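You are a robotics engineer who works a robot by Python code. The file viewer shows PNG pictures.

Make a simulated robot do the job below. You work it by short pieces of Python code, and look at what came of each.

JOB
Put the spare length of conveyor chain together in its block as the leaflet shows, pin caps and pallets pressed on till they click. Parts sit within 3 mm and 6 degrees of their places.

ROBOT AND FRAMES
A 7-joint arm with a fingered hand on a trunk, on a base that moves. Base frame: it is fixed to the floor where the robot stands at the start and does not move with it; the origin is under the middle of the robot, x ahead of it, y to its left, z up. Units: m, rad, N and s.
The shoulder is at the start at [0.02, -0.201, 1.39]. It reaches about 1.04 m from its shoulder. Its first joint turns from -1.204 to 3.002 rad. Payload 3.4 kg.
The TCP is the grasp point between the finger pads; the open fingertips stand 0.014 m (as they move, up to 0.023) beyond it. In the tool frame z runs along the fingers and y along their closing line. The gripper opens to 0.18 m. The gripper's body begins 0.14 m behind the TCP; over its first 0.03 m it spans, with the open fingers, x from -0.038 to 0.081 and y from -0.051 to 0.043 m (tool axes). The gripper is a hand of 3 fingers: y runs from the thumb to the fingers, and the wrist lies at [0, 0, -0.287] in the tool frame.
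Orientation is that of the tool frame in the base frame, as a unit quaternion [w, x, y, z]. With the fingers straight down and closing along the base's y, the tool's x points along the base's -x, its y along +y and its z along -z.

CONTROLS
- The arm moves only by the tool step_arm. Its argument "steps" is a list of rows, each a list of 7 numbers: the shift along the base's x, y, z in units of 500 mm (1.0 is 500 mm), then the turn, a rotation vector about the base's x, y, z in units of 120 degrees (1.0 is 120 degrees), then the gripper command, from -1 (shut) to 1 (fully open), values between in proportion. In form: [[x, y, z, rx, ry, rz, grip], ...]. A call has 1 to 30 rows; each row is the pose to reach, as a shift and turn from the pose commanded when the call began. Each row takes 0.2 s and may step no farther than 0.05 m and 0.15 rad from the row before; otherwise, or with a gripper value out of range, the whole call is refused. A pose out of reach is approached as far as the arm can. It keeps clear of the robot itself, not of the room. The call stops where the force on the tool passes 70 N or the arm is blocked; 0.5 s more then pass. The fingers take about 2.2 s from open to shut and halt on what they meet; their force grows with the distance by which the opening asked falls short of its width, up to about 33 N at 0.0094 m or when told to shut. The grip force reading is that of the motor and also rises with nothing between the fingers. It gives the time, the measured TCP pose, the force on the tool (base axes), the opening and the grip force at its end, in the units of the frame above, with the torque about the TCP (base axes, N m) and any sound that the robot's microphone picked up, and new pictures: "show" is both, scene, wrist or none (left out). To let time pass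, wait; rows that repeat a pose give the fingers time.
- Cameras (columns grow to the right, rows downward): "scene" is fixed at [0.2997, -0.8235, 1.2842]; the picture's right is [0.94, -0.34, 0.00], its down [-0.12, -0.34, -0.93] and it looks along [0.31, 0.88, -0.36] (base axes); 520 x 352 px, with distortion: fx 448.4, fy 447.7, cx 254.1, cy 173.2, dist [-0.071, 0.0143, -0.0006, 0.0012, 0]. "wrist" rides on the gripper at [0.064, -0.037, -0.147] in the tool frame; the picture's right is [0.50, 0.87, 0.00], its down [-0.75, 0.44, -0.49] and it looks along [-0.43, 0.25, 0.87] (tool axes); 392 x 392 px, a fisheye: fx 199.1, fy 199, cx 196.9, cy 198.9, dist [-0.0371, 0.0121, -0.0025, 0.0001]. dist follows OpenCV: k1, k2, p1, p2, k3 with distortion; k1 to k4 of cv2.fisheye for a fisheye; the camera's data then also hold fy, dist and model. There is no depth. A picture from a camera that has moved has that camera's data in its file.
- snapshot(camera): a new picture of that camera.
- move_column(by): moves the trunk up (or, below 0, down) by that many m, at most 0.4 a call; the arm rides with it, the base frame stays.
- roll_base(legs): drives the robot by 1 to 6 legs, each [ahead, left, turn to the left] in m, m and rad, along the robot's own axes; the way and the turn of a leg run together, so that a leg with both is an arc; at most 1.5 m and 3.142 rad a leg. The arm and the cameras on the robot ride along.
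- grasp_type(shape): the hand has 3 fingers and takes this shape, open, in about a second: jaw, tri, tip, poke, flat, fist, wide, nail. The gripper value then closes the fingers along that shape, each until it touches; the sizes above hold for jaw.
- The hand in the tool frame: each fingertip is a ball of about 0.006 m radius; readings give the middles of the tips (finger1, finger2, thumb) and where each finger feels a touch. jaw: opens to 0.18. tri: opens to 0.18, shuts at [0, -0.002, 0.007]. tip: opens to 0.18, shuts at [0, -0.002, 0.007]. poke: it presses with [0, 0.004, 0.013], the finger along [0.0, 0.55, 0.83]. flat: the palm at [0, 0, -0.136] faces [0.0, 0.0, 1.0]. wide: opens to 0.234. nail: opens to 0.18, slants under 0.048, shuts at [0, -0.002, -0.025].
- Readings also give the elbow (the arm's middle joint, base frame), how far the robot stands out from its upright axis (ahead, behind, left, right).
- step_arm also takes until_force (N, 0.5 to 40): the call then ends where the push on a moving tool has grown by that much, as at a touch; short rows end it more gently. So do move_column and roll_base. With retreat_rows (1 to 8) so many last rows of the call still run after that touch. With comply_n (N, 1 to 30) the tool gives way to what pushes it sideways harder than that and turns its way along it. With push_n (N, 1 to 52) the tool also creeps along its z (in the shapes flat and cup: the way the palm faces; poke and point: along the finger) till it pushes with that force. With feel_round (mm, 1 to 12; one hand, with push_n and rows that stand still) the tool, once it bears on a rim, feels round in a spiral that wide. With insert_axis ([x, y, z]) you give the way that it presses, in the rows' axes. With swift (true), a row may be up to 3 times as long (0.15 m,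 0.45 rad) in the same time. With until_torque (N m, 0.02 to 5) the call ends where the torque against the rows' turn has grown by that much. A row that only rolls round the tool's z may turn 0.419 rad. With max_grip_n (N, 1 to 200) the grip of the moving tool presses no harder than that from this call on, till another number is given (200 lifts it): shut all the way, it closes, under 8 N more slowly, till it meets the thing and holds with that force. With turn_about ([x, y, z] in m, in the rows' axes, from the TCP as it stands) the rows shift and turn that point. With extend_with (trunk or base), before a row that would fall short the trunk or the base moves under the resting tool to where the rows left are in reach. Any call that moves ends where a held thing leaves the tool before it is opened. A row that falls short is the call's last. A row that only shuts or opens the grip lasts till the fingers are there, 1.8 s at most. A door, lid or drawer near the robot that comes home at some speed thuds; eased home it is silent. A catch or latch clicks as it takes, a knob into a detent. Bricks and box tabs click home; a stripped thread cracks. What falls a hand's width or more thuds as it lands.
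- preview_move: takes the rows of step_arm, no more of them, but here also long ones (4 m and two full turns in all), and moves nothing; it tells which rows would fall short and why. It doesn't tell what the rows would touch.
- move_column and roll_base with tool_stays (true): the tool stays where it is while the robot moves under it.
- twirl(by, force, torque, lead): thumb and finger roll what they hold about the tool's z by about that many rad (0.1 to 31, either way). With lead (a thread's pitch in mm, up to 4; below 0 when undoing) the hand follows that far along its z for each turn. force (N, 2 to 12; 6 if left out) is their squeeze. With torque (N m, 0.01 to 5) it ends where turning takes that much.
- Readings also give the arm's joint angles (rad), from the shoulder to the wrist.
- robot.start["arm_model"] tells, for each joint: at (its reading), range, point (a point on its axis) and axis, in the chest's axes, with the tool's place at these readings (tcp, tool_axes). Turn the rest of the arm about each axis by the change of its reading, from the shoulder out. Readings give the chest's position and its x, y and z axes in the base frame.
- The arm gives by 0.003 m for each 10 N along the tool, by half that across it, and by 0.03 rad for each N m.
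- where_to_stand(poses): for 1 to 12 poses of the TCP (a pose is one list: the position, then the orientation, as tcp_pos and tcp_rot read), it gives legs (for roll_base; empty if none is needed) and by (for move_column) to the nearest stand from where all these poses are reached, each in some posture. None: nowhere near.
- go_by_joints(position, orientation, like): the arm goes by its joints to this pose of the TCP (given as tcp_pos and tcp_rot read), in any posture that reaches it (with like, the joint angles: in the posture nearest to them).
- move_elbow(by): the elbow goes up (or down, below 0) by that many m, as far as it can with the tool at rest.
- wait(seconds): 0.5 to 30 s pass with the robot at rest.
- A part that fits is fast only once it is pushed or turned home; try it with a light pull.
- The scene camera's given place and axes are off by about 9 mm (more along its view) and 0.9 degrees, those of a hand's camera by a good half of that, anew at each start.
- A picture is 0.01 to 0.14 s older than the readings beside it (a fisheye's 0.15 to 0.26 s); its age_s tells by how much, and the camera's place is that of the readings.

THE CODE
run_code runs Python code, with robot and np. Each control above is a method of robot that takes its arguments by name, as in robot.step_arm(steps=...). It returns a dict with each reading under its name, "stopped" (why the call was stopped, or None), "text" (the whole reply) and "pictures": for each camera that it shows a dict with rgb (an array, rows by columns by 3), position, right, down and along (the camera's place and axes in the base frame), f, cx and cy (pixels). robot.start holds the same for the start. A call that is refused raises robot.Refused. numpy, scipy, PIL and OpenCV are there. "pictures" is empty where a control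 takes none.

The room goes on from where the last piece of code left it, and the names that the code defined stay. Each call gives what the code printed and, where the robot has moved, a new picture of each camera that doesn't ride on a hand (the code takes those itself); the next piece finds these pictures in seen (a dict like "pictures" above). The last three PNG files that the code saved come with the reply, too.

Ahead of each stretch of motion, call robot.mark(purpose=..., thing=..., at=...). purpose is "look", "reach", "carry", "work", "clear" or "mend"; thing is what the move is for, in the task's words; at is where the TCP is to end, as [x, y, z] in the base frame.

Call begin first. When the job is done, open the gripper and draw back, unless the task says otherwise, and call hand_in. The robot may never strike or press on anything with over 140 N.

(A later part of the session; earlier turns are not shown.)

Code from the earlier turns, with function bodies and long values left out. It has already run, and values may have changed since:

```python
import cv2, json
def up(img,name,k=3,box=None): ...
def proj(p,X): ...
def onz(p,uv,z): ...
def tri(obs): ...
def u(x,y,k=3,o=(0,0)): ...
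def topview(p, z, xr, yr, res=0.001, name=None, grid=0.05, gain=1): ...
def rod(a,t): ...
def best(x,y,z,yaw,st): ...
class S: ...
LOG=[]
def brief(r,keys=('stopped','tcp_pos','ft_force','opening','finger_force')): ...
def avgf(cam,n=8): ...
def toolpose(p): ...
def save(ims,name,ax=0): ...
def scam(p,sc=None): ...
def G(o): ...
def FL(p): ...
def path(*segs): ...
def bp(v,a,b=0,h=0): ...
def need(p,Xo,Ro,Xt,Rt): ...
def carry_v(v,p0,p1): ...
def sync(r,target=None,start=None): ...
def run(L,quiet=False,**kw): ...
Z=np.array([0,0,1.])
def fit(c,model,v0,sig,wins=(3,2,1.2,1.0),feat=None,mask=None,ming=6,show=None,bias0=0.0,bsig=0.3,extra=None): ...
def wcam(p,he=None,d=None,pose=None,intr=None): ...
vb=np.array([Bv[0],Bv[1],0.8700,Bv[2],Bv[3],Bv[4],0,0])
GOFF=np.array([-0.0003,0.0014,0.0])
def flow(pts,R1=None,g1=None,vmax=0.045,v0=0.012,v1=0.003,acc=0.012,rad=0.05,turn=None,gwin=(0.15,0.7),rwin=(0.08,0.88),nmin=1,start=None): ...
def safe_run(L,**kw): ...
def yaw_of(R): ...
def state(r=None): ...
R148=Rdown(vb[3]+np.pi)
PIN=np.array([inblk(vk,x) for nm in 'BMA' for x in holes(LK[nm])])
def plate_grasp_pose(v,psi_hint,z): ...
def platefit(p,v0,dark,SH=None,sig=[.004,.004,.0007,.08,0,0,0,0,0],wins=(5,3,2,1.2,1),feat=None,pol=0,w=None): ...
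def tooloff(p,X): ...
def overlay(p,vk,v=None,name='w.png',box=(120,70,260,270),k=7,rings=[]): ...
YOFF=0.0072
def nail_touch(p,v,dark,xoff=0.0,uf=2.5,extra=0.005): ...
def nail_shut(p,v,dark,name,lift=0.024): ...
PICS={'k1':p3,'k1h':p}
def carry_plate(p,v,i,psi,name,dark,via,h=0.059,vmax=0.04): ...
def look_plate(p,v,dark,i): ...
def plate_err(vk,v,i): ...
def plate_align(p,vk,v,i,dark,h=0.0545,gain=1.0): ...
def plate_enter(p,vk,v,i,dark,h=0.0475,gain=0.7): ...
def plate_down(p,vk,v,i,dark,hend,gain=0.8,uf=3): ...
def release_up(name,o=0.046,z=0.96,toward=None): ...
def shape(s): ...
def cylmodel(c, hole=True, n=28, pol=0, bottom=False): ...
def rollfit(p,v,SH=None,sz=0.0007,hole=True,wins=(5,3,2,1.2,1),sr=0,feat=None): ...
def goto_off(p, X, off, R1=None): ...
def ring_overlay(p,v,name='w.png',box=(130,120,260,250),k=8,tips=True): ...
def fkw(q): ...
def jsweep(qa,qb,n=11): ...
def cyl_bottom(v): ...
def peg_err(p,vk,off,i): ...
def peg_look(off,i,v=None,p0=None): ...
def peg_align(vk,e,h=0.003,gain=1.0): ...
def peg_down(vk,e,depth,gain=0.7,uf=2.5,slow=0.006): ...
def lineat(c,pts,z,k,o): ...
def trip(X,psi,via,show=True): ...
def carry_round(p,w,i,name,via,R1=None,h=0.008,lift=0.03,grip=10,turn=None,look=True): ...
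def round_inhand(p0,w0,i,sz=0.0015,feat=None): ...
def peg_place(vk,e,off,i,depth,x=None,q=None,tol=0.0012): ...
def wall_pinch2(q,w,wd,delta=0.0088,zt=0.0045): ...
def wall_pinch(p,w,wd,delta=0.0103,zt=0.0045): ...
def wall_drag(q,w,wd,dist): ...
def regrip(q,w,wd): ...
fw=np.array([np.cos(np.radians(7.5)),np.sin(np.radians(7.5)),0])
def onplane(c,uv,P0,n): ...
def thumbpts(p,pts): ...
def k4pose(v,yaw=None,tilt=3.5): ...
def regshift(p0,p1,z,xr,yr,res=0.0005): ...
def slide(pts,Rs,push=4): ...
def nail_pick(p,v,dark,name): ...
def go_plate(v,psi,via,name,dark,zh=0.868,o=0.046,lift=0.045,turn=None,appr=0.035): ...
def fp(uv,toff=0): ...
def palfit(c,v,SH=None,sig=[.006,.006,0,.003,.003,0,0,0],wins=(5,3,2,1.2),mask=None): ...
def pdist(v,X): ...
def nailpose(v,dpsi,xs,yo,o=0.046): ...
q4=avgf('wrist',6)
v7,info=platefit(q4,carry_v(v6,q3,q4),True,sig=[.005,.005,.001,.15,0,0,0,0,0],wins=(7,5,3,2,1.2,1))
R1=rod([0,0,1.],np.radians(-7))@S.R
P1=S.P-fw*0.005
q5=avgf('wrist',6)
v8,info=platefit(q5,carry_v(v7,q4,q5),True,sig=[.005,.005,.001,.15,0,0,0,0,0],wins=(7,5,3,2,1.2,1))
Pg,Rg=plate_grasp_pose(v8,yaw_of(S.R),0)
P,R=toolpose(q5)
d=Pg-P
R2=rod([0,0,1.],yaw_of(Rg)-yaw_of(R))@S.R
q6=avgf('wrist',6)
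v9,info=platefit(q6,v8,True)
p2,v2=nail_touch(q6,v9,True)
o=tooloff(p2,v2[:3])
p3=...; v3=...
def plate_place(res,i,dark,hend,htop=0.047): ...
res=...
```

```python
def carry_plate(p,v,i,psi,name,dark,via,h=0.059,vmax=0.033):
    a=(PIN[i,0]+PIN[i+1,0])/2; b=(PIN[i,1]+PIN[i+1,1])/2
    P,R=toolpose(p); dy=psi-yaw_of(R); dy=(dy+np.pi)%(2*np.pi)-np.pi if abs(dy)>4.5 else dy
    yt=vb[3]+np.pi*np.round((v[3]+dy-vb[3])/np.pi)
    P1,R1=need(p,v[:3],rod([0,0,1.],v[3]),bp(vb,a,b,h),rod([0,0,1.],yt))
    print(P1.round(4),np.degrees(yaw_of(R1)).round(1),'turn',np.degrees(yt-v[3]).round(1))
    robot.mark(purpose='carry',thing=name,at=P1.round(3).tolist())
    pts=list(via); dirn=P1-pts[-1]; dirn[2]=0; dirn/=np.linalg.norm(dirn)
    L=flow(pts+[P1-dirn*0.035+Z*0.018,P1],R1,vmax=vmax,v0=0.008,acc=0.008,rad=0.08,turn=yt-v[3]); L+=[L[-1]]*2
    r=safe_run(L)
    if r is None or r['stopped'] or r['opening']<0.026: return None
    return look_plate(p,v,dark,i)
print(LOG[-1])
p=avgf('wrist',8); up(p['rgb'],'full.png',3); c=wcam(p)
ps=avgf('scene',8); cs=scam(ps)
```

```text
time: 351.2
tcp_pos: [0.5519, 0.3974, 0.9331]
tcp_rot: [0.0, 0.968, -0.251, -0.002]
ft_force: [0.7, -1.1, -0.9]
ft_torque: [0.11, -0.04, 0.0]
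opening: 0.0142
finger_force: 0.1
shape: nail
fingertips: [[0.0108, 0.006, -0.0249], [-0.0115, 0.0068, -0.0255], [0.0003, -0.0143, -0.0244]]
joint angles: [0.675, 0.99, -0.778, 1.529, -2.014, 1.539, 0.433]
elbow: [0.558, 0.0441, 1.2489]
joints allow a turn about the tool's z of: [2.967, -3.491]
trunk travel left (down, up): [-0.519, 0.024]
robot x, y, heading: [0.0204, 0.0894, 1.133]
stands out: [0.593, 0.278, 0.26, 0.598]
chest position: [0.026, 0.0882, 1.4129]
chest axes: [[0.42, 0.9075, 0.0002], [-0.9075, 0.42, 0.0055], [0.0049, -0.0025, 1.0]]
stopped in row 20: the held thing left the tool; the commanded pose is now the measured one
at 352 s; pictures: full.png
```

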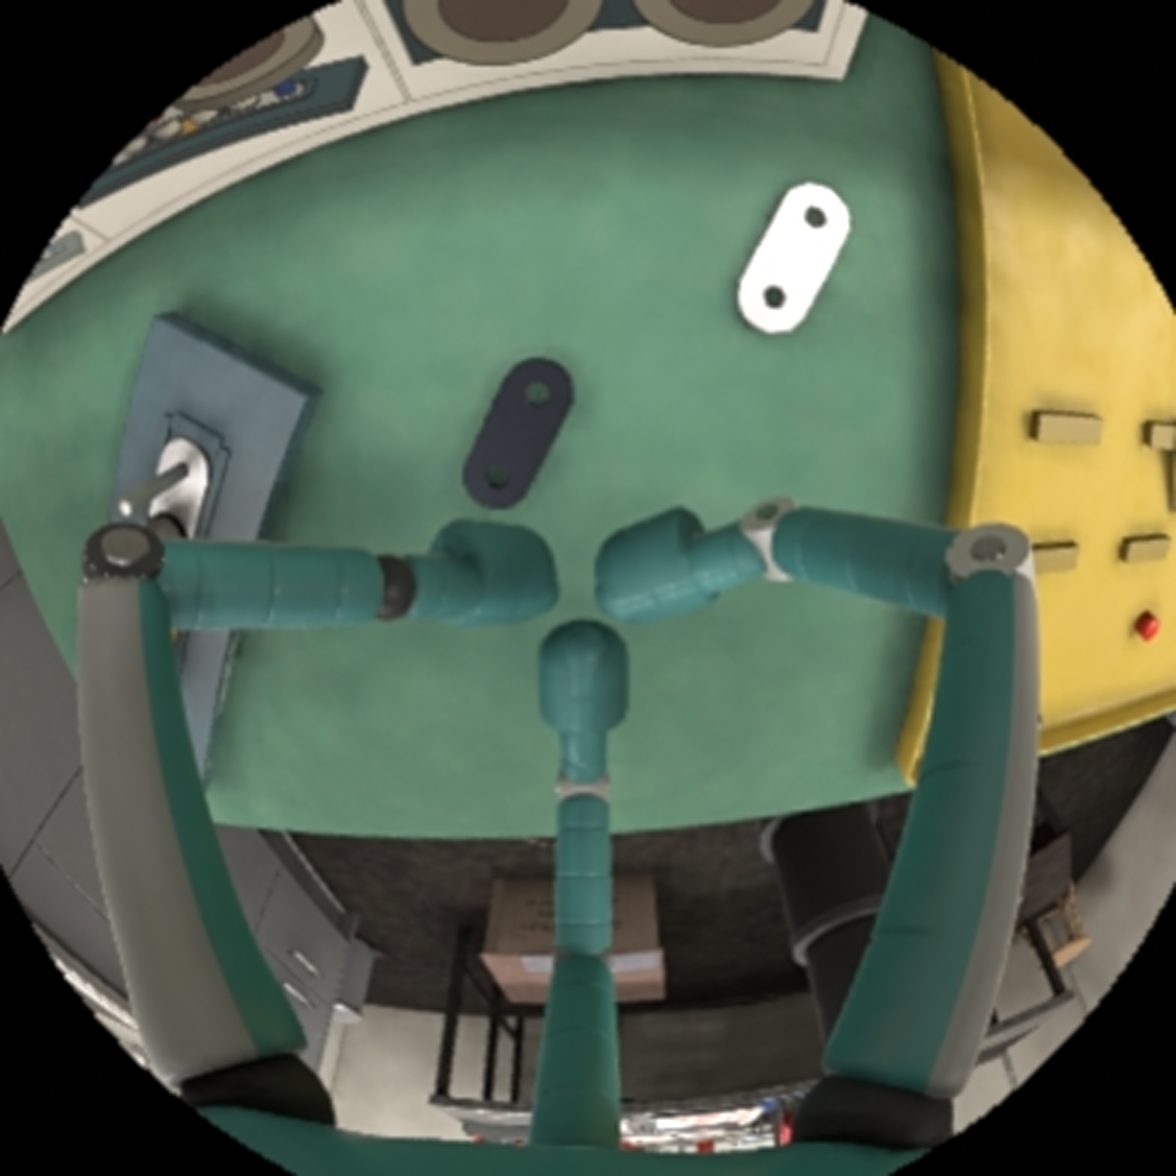

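```python
a=onz(c,u(537,393,3),0.8565); b=onz(c,u(496,476,3),0.8565); v=np.r_[(a+b)/2,np.arctan2(*(a-b)[1::-1]),0,0,0.0373,0.01375,0.0043]; v,info=platefit(p,v,True); print(v.round(4),info)
vs1,info=platefit(p,np.array([0.644,0.3215,0.8565,np.radians(156.5),0,0,0.0373,0.01375,0.0043]),False); print(vs1.round(4),info)
Pg,Rg=plate_grasp_pose(v,np.radians(150),0.866); P,R=toolpose(p); Pg=S.P+(Pg-P)
robot.mark(purpose='mend',thing='black inner plate',at=Pg.round(3).tolist())
S.g=G(0.0142)
L=flow([Pg],Rg,G(0.046),vmax=0.02,gwin=(0,0.6)); L+=[L[-1]]
r=safe_run(L)
p=avgf('wrist',6); v,info=platefit(p,v,True); print(tooloff(p,v[:3]).round(4),info,r['fingertips'])
if r['opening']>0.043: p3,v3,ok=nail_pick(p,v,True,'black inner plate')
```

```text
[ 0.5688  0.4231  0.8561 -0.4634  0.      0.      0.0373  0.0138  0.0043] {'n': 80, 'N': 84, 'med': 0.13, 'inl': 0.89, 'bias': -0.0}
[0.6444 0.3205 0.8568 2.7322 0.     0.     0.0373 0.0138 0.0043] {'n': 84, 'N': 84, 'med': 0.11, 'inl': 1.0, 'bias': 0.08}
{'stopped': None, 'tcp_pos': [0.5664, 0.4182, 0.865], 'ft_force': [0.0, -1.4, -0.3], 'opening': 0.0464, 'finger_force': 0.0}
   joints allow a turn about the tool's z of : [3.142, -3.316]
[ 0.0001 -0.0069  0.0116] {'n': 68, 'N': 84, 'med': 0.12, 'inl': 0.94, 'bias': 0.07} [[0.0248, 0.0152, -0.0249], [-0.025, 0.0149, -0.0251], [0.0003, -0.0292, -0.0253]]
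pre [-0.0001 -0.0084 -0.0153] 0.5
{'stopped': "stopped in row 6: the force on the tool changed by as much as was asked; the commanded pose now lies on the row's line, as far along as the tool got", 'tcp_pos': [0.5681, 0.4175, 0.8322], 'ft_force': [-0.6, -0.4, 1.7], 'opening': 0.0462, 'finger_force': 0.0}
   touch : [None, None, [-0.0014, -0.0289, -0.0182]]
   joints allow a turn about the tool's z of : [3.142, -3.316]
   stopped in row 6 : the force on the tool changed by as much as was asked; the commanded pose now lies on the row's line, as far along as the tool got
touch [-0.0012 -0.007  -0.0224] [[0.0261, 0.0152, -0.0253], [-0.025, 0.0149, -0.0251], [-0.0002, -0.0293, -0.0251]]
{'stopped': None, 'tcp_pos': [0.5681, 0.4172, 0.8327], 'ft_force': [0.1, -0.6, 3.5], 'opening': 0.0326, 'finger_force': 5.1}
   mean force : [0.06, -1.5, 3.41]
   touch : [[0.0151, 0.0072, -0.0197], [-0.0146, 0.0078, -0.0195], [-0.0006, -0.0207, -0.0199]]
   joints allow a turn about the tool's z of : [3.142, -3.316]
{'stopped': None, 'tcp_pos': [0.5668, 0.4183, 0.8556], 'ft_force': [0.1, 0.1, -0.7], 'opening': 0.03, 'finger_force': 5.1}
   touch : [[0.014, 0.0054, -0.0194], [-0.0139, 0.0062, -0.0199], [0.0013, -0.022, -0.0182]]
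   joints allow a turn about the tool's z of : [3.142, -3.316]
held [-0.0008 -0.008  -0.0218] [[0.0158, 0.0112, -0.0263], [-0.0162, 0.0102, -0.0264], [-0.0004, -0.0226, -0.0251]]
at 360 s; pictures: scene, w.png
```

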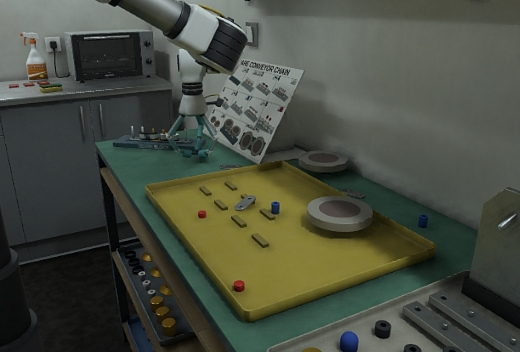

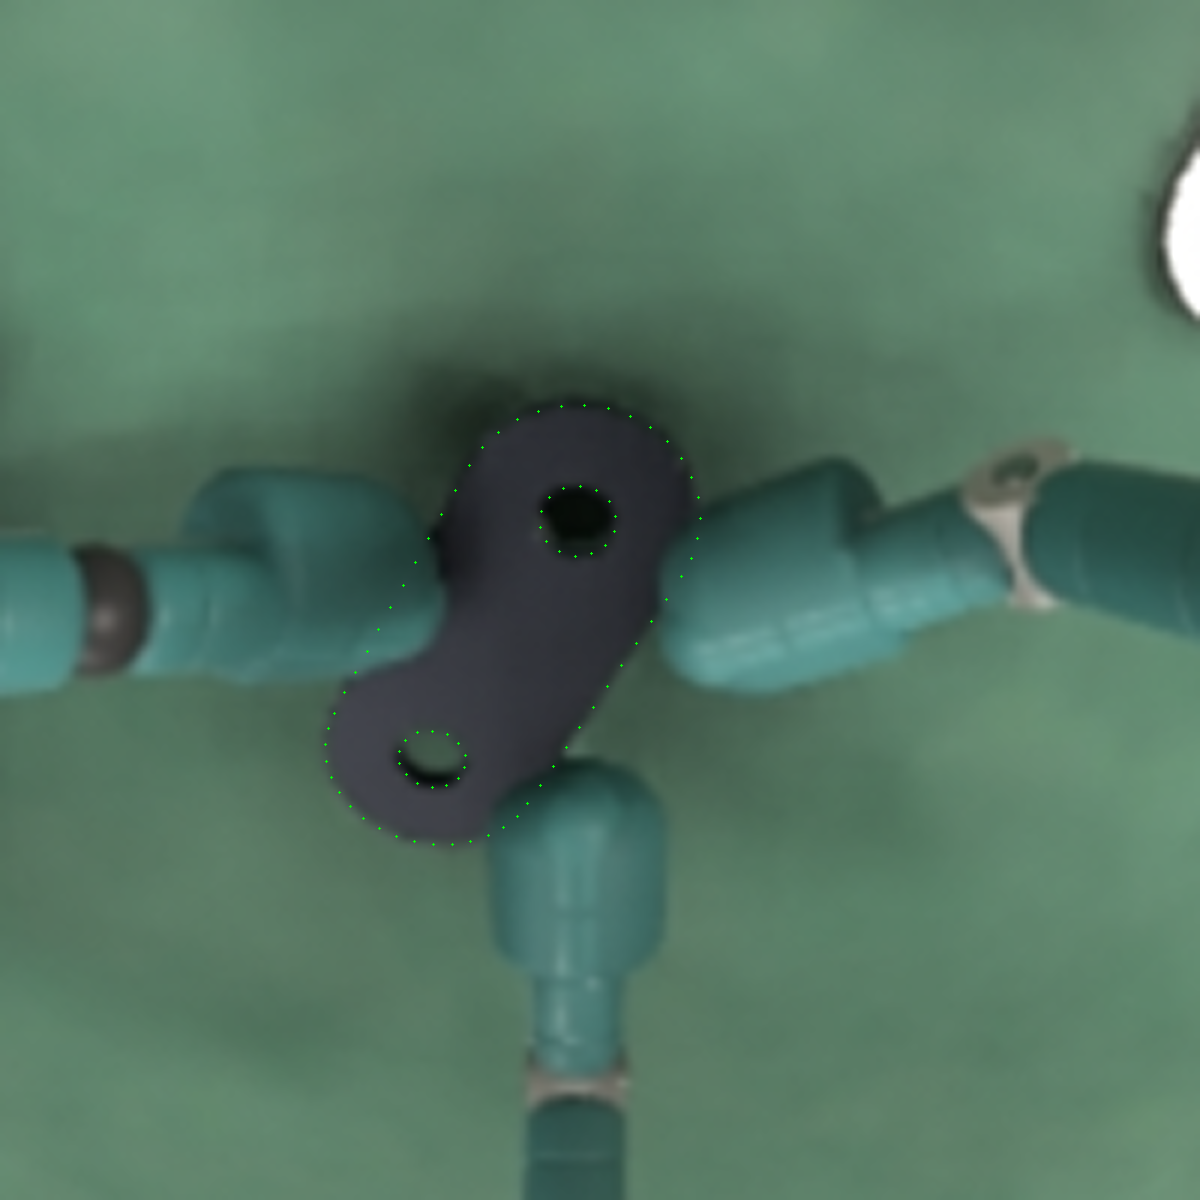

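```python
res=carry_plate(p3,v3,3,np.radians(148.3),'black inner plate',True,[S.P+np.array([-0.005,0.03,0.06])],vmax=0.025)
if res: p6,vk,v6,ok=plate_place(res,3,True,0.029)
```

```text
[0.515  0.5942 0.9058] 148.1 turn -5.8
{'stopped': None, 'tcp_pos': [0.5163, 0.5917, 0.9067], 'ft_force': [0.5, -0.2, -0.1], 'opening': 0.0299, 'finger_force': 5.1}
   mean force : [0.4, 0.27, -0.66]
   touch : [[0.014, 0.0055, -0.0199], [-0.0144, 0.0061, -0.02], [0.0002, -0.0215, -0.0179]]
   joints allow a turn about the tool's z of : [2.793, -3.316]
in hand [-0.0012 -0.0078 -0.0209] err u,v [-0.92 -1.92] h 57.8 rot [0.04 0.03 0.53]
in hand [-0.0012 -0.0077 -0.0208] err u,v [-1.14 -0.07] h 52.9 rot [ 0.09  0.08 -0.32]
in hand [-0.0012 -0.0078 -0.0208] err u,v [-0.85  0.55] h 52.2 rot [ 0.12  0.03 -0.1 ]
in hand [-0.0012 -0.0079 -0.021 ] err u,v [0.42 0.4 ] h 52.1 rot [-0.01  0.11 -0.16]
{'stopped': None, 'tcp_pos': [0.5199, 0.5931, 0.8948], 'ft_force': [-0.9, 0.6, -1.2], 'opening': 0.0299, 'finger_force': 4.9}
   touch : [[0.0136, 0.0062, -0.0198], [-0.0145, 0.0069, -0.0204], [-0.0003, -0.0226, -0.0184]]
   joints allow a turn about the tool's z of : [2.793, -3.316]
in hand [-0.0009 -0.0079 -0.0214] err u,v [0.73 0.19] h 48.0 rot [ 0.07  0.09 -0.09]
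{'stopped': "stopped in row 10: the force on the tool changed by as much as was asked; the commanded pose now lies on the row's line, as far along as the tool got", 'tcp_pos': [0.5191, 0.5932, 0.8763], 'ft_force': [0.3, 0.5, 0.1], 'opening': 0.0298, 'finger_force': 4.8}
   touch : [[0.0145, 0.0074, -0.0199], [-0.0131, 0.0065, -0.0199], [-0.0004, -0.0209, -0.018]]
   joints allow a turn about the tool's z of : [2.793, -3.316]
   stopped in row 10 : the force on the tool changed by as much as was asked; the commanded pose now lies on the row's line, as far along as the tool got
in hand [-0.0009 -0.0073 -0.0215] err u,v [0.44 0.6 ] h 28.7 rot [ 0.1   0.14 -0.26]
at 368 s; pictures: scene, w.png
```

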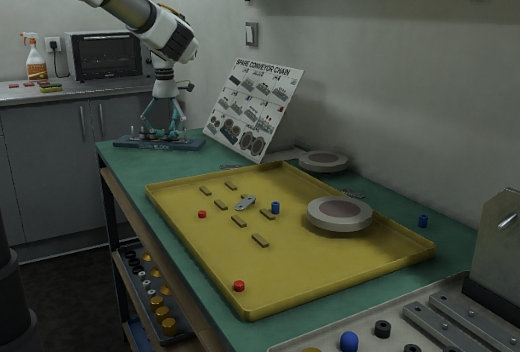

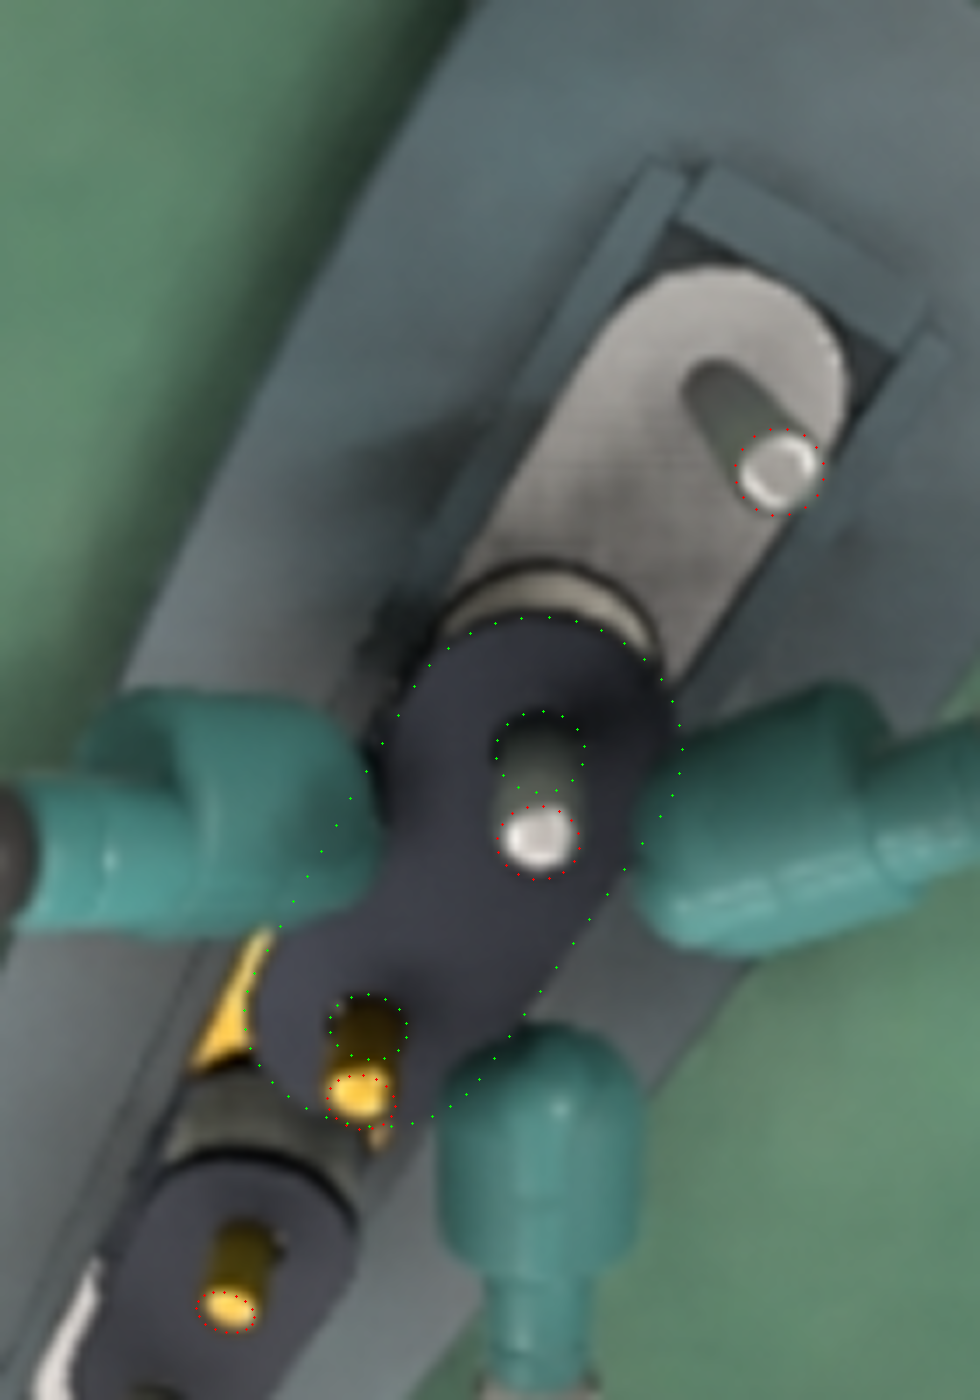

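```python
ps=avgf('scene',12); cs=scam(ps); SH=[]; BL={}
for n,X,pics in (('b1',[0.642,-0.013,0.880],['k1h','mid']),('b2',[0.908,-0.179,0.8768],['k2'])):
    obs=[]
    for c in [cs]+[wcam(PICS[k]) for k in pics]:
        x,info=fit(c,cylmodel(c),[*X,0.009,0.0042,0.024,0,0],[.004,.004,0,0.0008,0.0003,0,0,0],show=SH,bsig=0.05,wins=(4,2,1.2,1),feat=lambda f:f[...,2]-0.5*f[...,0]) if False else fit(c,cylmodel(c),[*X,0.009,0.0042,0.024,0,0],[.004,.004,0,0.0008,0.0003,0,0,0],show=SH,bsig=0.05,wins=(4,2,1.2,1),ming=3)
        obs.append((c,proj(c,x[:3]))); print(n,x[:5].round(4),info)
    BL[n]=tri(obs)[0]; print(n,tri(obs))
save(SH,'f.png',1)
for cz in (1.32,1.26,1.22):
    for psi in (37.5,277.5):
        B=best(0.908,-0.179,0.876,np.radians(psi),(0.0253,0.0889,1.132,cz)); print(cz,psi,B[1].round(2),round(B[2],4),round(B[3],2))
```

```text
b1 [ 0.6429 -0.0105  0.88    0.0091  0.004 ] {'n': 41, 'N': 42, 'med': 0.22, 'inl': 0.85, 'bias': 0.02}
b1 [ 0.6416 -0.0127  0.88    0.0099  0.0042] {'n': 17, 'N': 42, 'med': 0.22, 'inl': 0.71, 'bias': 0.0}
b1 [ 0.6437 -0.013   0.88    0.0088  0.0041] {'n': 42, 'N': 42, 'med': 0.09, 'inl': 0.98, 'bias': -0.0}
b1 (array([ 0.6424, -0.0128,  0.8806]), [0.6, 0.9, 1.3])
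b2 [ 0.91   -0.1783  0.8768  0.0058  0.0043] {'n': 42, 'N': 42, 'med': 0.19, 'inl': 0.86, 'bias': -0.06}
b2 [ 0.9101 -0.1801  0.8768  0.0086  0.0043] {'n': 41, 'N': 42, 'med': 0.17, 'inl': 0.83, 'bias': -0.0}
b2 (array([ 0.9094, -0.1798,  0.8775]), [0.6, 0.6])
1.32 37.5 [ 0.42  1.41 -1.99  0.15 -0.    1.27  0.54] 0.0004 0.12
1.32 277.5 [ 0.3   1.42 -1.62  0.17 -0.27  1.27 -3.  ] 0.1869 0.0
1.26 37.5 [-0.73  1.73 -1.    0.55  0.18  1.15  0.49] 0.0 0.42
1.26 277.5 [ 1.49  1.61 -2.44  0.37 -0.66  1.28 -3.  ] 0.1583 0.0
1.22 37.5 [-0.61  1.83 -1.22  0.65  0.3   1.17  0.45] 0.0 0.54
1.22 277.5 [ 1.92  1.68 -2.21  0.36 -1.31  1.44 -3.  ] 0.1387 0.0
at 368 s; pictures: f.png
```

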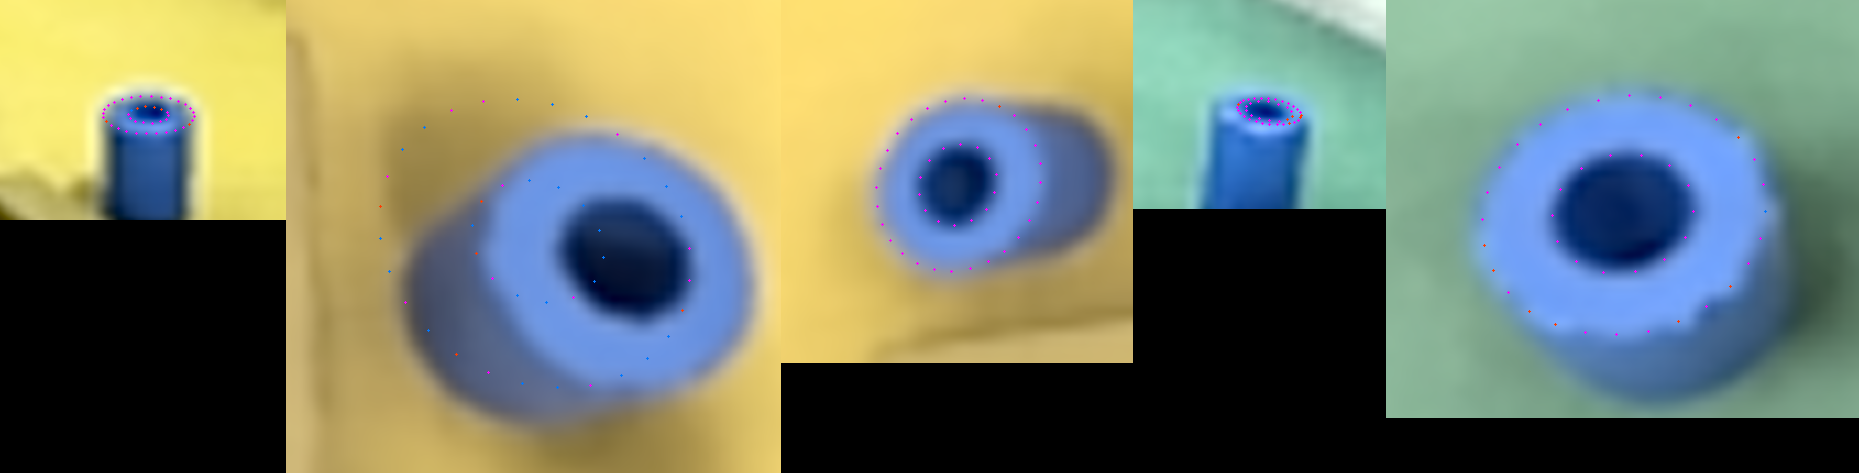

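```python
def tealmask(p,dil=2):
    f=cv2.GaussianBlur(FL(p),(0,0),0.6); s=f.sum(2)+8; m=((f[...,2]-f[...,0])/s>0.075)&((f[...,1]-f[...,0])/s>0.095)&((f[...,1]-f[...,2])/s<0.06)&((f[...,2]-f[...,1])/s<0.07)
    m=cv2.morphologyEx(m.astype(np.uint8),cv2.MORPH_OPEN,np.ones((4,4),np.uint8))
    return cv2.dilate(m,cv2.getStructuringElement(cv2.MORPH_ELLIPSE,(2*dil+1,2*dil+1)))>0
release_up('black inner plate',0.046)
L=path((S.P+Z*0.010,S.R,None,1),(S.P+Z*0.045,S.R,None,2))
L+=flow([S.P+Z*0.075,S.P+np.array([0.005,-0.05,0.095])],None,v0=0.02,v1=0.012,start=L[-1])
r=run(L,quiet=True); r=shape('jaw')
w=np.array([0.643,-0.0125,0.880,0.0088,0.0042,0.024,0,0]); R1=R148.copy()
Pg=w[:3]-R1@GOFF+Z*0.026
robot.mark(purpose='reach',thing='blue spacer',at=Pg.round(3).tolist())
L=flow([np.array([0.57,0.25,1.02]),Pg+Z*0.15],R1,G(0.026),vmax=0.045,rad=0.1,gwin=(0.05,0.9))
r=safe_run(L); state()
if r and not r['stopped']:
    P0=S.P.copy(); r=robot.move_column(by=-0.15); sync(r,(P0-Z*0.15,S.R)); brief(r); state()
    p=avgf('wrist',6); PICS['b1']=p; w,info=rollfit(p,w,sz=0.002,wins=(7,4,2,1.2,1)); print(w.round(4),info,tooloff(p,w[:3]).round(4),r['chest position']); ring_overlay(p,w)
```

```text
{'stopped': None, 'tcp_pos': [0.6455, -0.0133, 1.0582], 'ft_force': [0.4, 0.6, 0.4], 'opening': 0.0263, 'finger_force': 0.0}
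   joints allow a turn about the tool's z of : [5.061, -2.793]
t 376.9 elbow [0.4577, -0.2165, 1.5829] q [0.613, 2.206, -1.4, 1.901, -1.189, 0.819, -0.283] tips [[0.0166, 0.01, 0.0062], [-0.0171, 0.0089, 0.0066], [-0.0004, -0.0194, 0.0069]]
{'stopped': None, 'tcp_pos': [0.6456, -0.0134, 0.9082], 'ft_force': [0.1, -0.3, 0.1], 'opening': 0.0263, 'finger_force': 0.1}
t 379.1 elbow [0.4669, -0.1767, 1.4633] q [0.452, 2.248, -1.377, 1.916, -1.038, 0.682, -0.391] tips [[0.0166, 0.01, 0.0062], [-0.0171, 0.0089, 0.0066], [-0.0004, -0.0194, 0.0069]]
[ 0.6449 -0.0116  0.8776  0.0088  0.0042  0.024   0.      0.    ] {'n': 42, 'N': 42, 'med': 0.2, 'inl': 0.86, 'bias': 0.04} [-0.0023 -0.0016  0.0307] [0.0291, 0.0951, 1.2645]
at 379 s; pictures: scene, w.png
```

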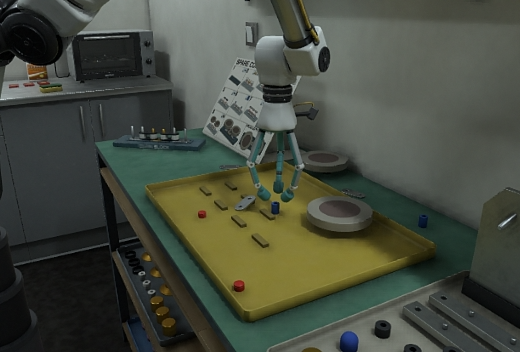

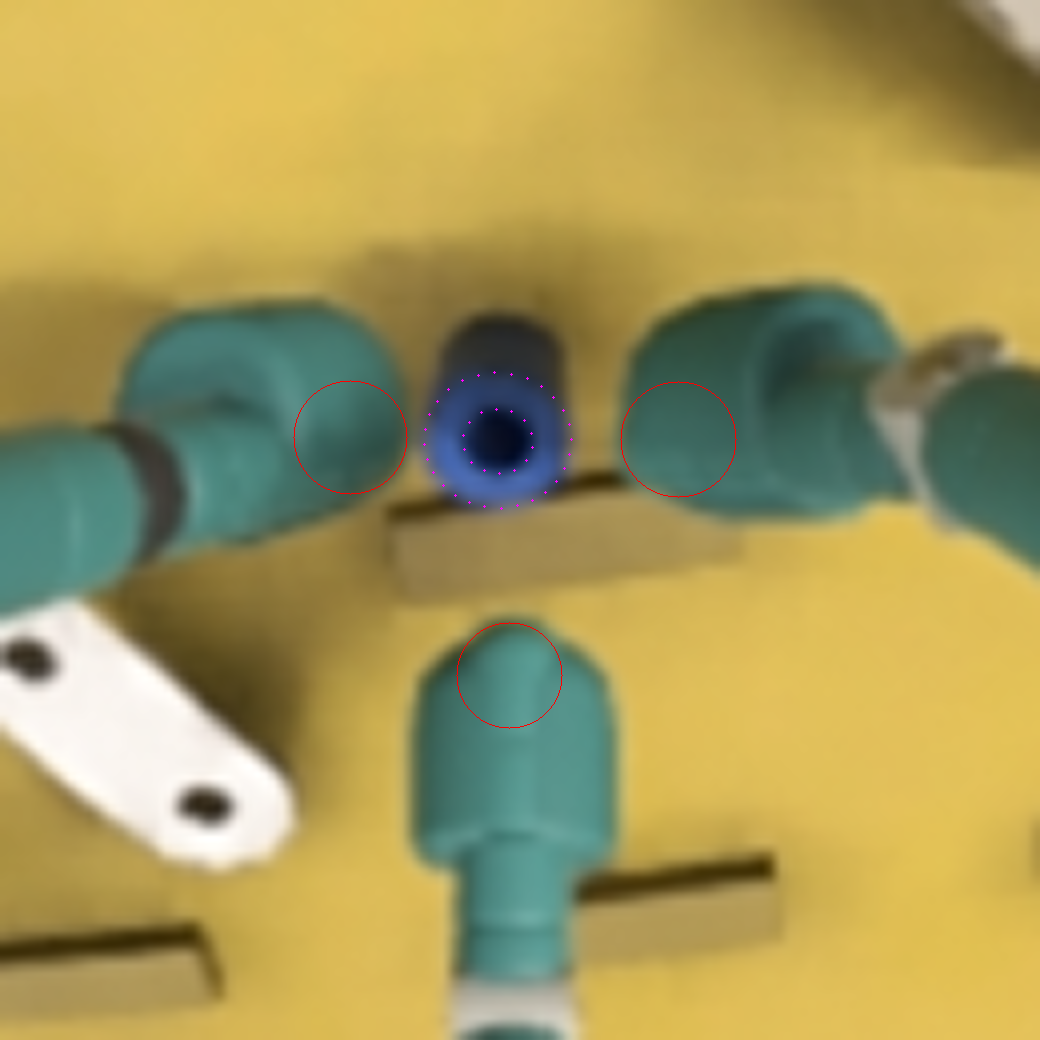

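```python
def round_pick(p,w,zt,ztop,pre=0.0165,grip=7,hole=True,tol=0.0015):
    w=w.copy(); w[2]=ztop; f=lambda q,w:rollfit(q,np.r_[w[:2],ztop,w[3:]],sz=0.0005,hole=hole,wins=(6,3,2,1.2,1))
    w,info=f(p,w); P1=goto_off(p,w[:3],[0,0,pre])
    run(path((P1+Z*0.003,S.R,None,1),(P1,S.R,None,2)),quiet=True)
    q=avgf('wrist',6); w,info=f(q,w); o=tooloff(q,w[:3]); print('above',o.round(4),info)
    if np.linalg.norm(o[:2])>0.004: ring_overlay(q,w); return q,w,False
    P1=goto_off(q,w[:3],[0,0,zt]); d=P1-S.P; dz=d[2]; d[2]=0
    r=run(path((S.P+d*0.7-Z*0.003,S.R,None,1),(S.P+d*0.7+Z*dz,S.R,None,4)),until_force=2,quiet=True)
    q=avgf('wrist',6); w,info=f(q,w); o=tooloff(q,w[:3]); print('down',o.round(4),info,r['stopped'],r.get('touch'))
    if r['stopped'] or np.linalg.norm(o[:2])>0.004: ring_overlay(q,w); return q,w,False
    if np.linalg.norm(o[:2])>tol:
        d=goto_off(q,w[:3],[0,0,o[2]])-S.P; run(path((S.P+d*0.8,S.R,None,2)),quiet=True)
        q=avgf('wrist',6); w,info=f(q,w); print('recentred',tooloff(q,w[:3]).round(4))
    r=run([(S.P,S.R,-1.0)],max_grip_n=grip)
    q2=avgf('wrist',6); w2,info=rollfit(q2,w,sz=0.0005,hole=hole); o=tooloff(q2,w2[:3]); print('held',o.round(4),info,r['fingertips']); ring_overlay(q2,w2)
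    return q2,w2,bool(r.get('touch')) and all(r['touch']) and np.linalg.norm(o[:2])<0.003
q5,w5,ok=round_pick(p,w,0.0,0.8795)
```

```text
above [-0.0002  0.      0.017 ] {'n': 42, 'N': 42, 'med': 0.17, 'inl': 0.86, 'bias': 0.08}
down [-0.0003  0.0012 -0.0007] {'n': 42, 'N': 42, 'med': 0.19, 'inl': 0.88, 'bias': 0.02} None None
{'stopped': None, 'tcp_pos': [0.6448, -0.0094, 0.8781], 'ft_force': [-0.6, -0.2, 0.1], 'opening': 0.0151, 'finger_force': 6.4}
   mean force : [0.13, -0.17, 0.18]
   touch : [[0.0083, 0.0046, 0.0064], [-0.0071, 0.0052, 0.0074], [-0.0014, -0.0091, 0.0077]]
   joints allow a turn about the tool's z of : [5.411, -2.793]
held [-0.0006  0.0007 -0.0006] {'n': 37, 'N': 42, 'med': 0.18, 'inl': 0.95, 'bias': 0.12} [[0.0105, 0.0055, 0.0068], [-0.0106, 0.0067, 0.0066], [-0.0005, -0.0121, 0.0062]]
at 383 s; pictures: scene, w.png
```

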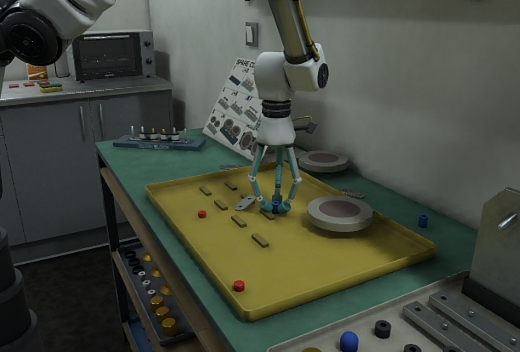

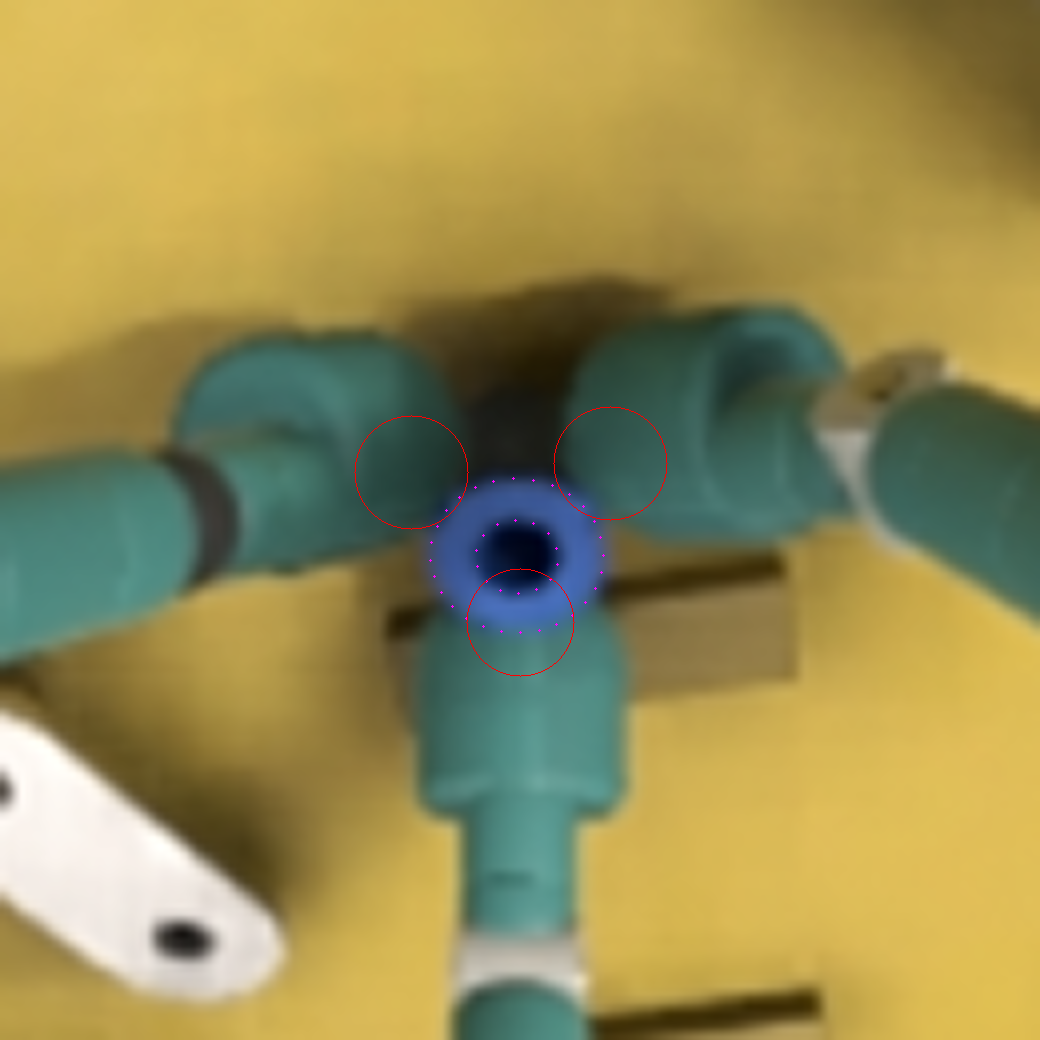

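```python
r=carry_round(q5,w5,0,'blue spacer',[S.P+[-0.005,0.02,0.08],[0.55,0.25,0.97]])
if r and not r['stopped']:
    state(); q4,vk,x4,offB,e=round_inhand(q5,w5,0,sz=0.0005)
```

```text
{'stopped': None, 'tcp_pos': [0.4125, 0.6706, 0.9462], 'ft_force': [0.0, -0.3, 0.5], 'opening': 0.015, 'finger_force': 9.7}
   mean force : [0.26, 0.17, 0.01]
   touch : [[0.007, 0.0062, 0.0072], [-0.007, 0.0052, 0.0067], [-0.0009, -0.0096, 0.0055]]
   joints allow a turn about the tool's z of : [2.443, -3.491]
t 390.8 elbow [0.4707, 0.3163, 1.2267] q [1.471, 0.384, -1.363, 0.918, -1.768, 1.623, 0.637] tips [[0.0103, 0.0073, 0.0075], [-0.0097, 0.0078, 0.0071], [0.0, -0.0116, 0.0064]]
top [-0.0014  0.0007 -0.0004] bottom [-0.0008  0.0009  0.0236] tilt [-0.9 -1.1] {'n': 58, 'N': 65, 'med': 0.16, 'inl': 0.9, 'bias': 0.04} touch centre [-0.0003  0.0006  0.0065]
err [1.04 2.17 6.9 ]
at 391 s; pictures: scene, f.png, w.png
```

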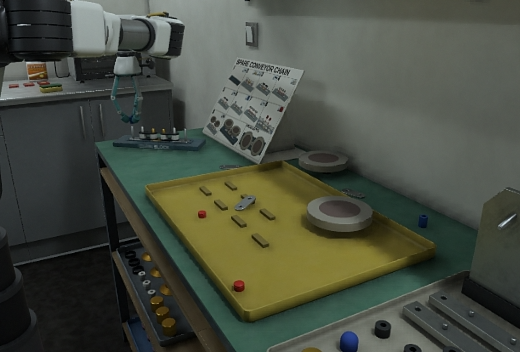

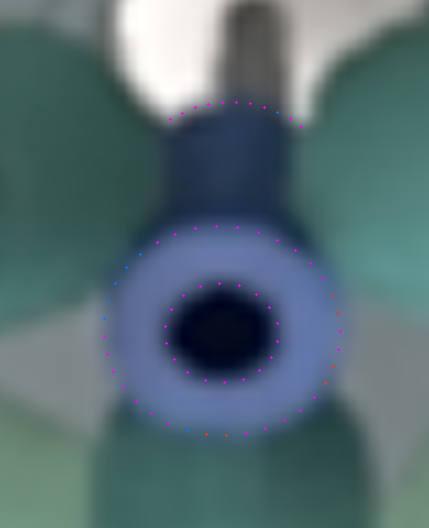

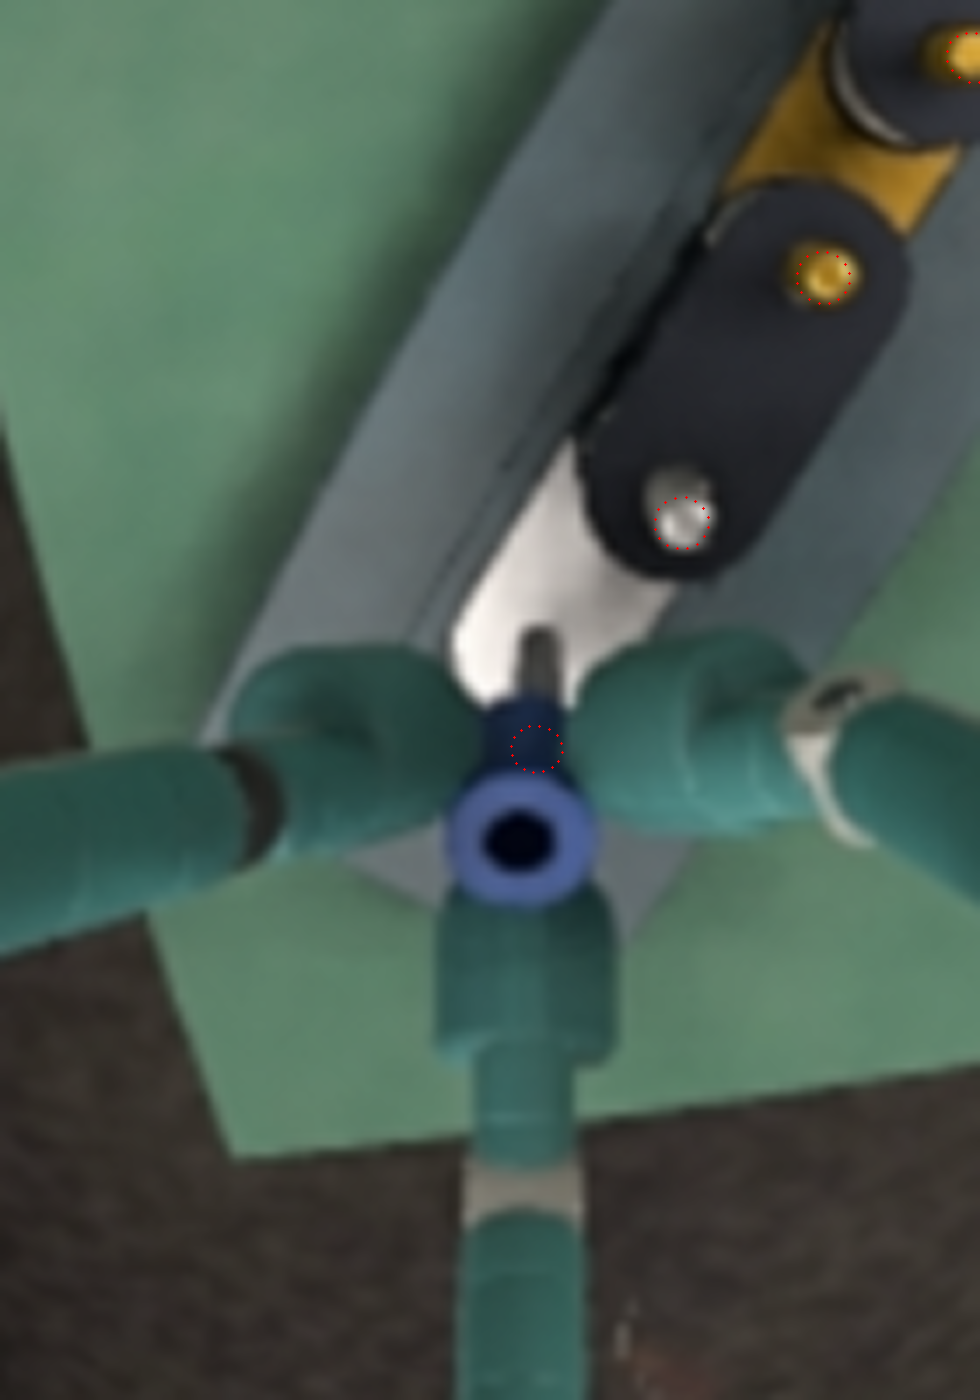

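```python
offB=offB+[0.0002,0,0]
res=peg_place(vk,e,offB,0,0.0455,x4,q4,tol=0.0009)
```

```text
err mm [ 1.21 -1.61  3.93]
err mm [ 0.05 -1.14  3.34]
err mm [ 0.18 -0.41  3.18]
{'stopped': None, 'tcp_pos': [0.4106, 0.6704, 0.8945], 'ft_force': [-0.2, 0.4, 1.8], 'opening': 0.0156, 'finger_force': 10.3}
   touch : [[0.0075, 0.0067, 0.0068], [-0.0075, 0.0046, 0.0072], [-0.0022, -0.0089, 0.0061]]
   joints allow a turn about the tool's z of : [2.443, -3.491]
err mm [  0.05  -0.34 -41.87]
top in hand [-0.0013  0.0007 -0.0008]
at 396 s; pictures: scene, w.png
```

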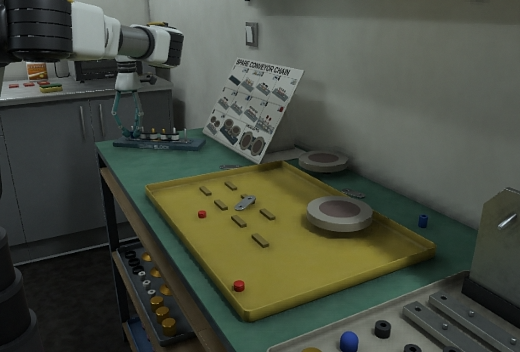

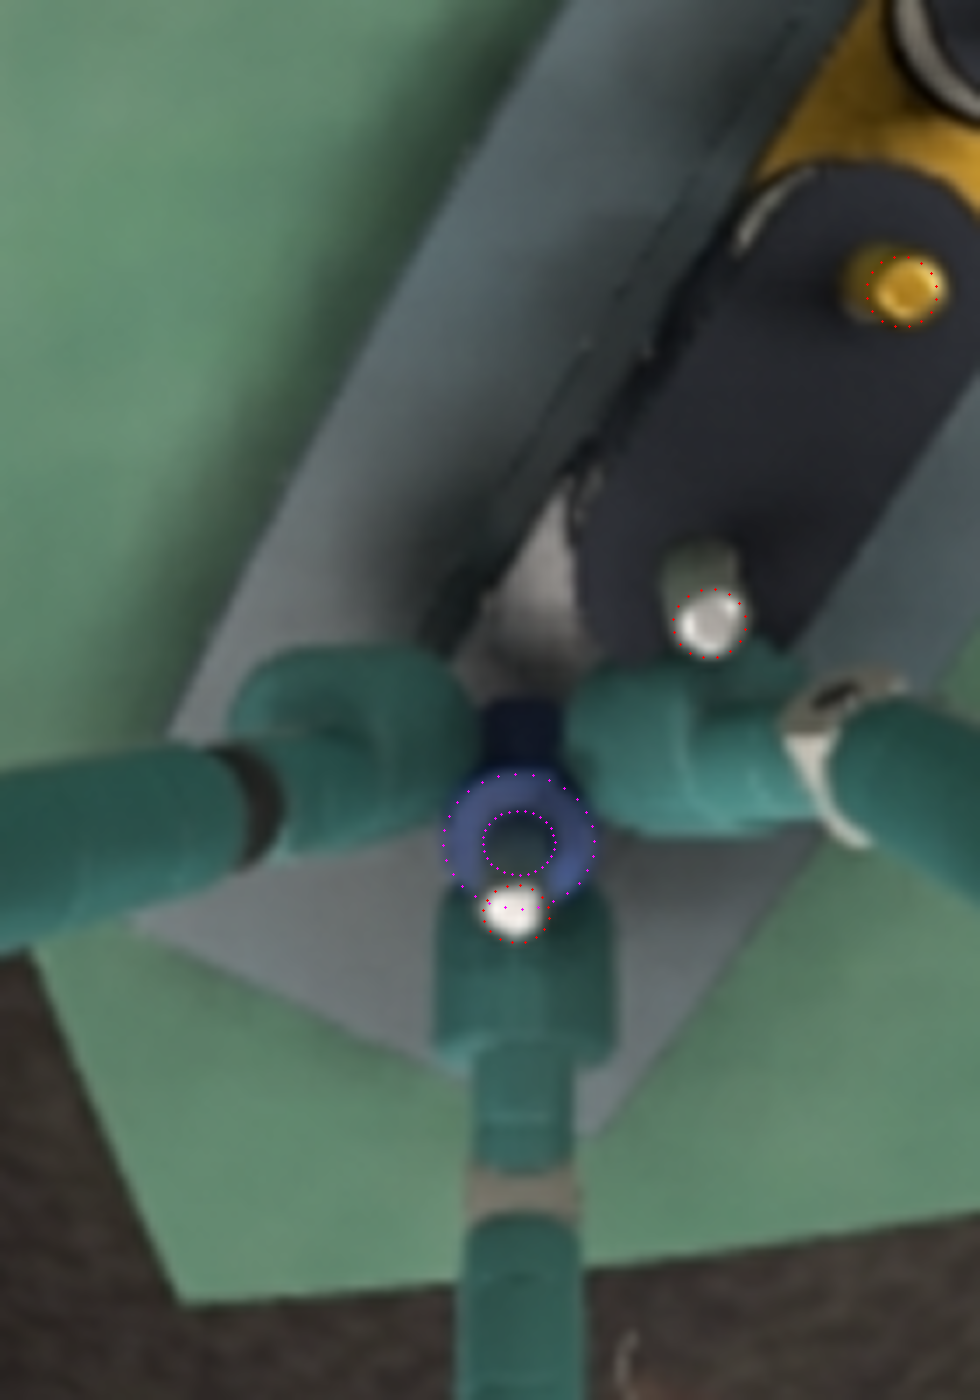

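```python
ps=avgf('scene',12); cs=scam(ps)
A=topview(cs,0.8525,(0.84,1.04),(-0.40,0.15),res=0.0005,grid=0.02,gain=1.7)
B=topview(wcam(PICS['wh4']),0.8525,(0.84,1.04),(-0.40,0.15),res=0.0005,grid=0.02,gain=1.7)
save([A,B],'a.png',0); up(ps['rgb'],'s.png',3)
```

```text
at 396 s; pictures: a.png, s.png
```

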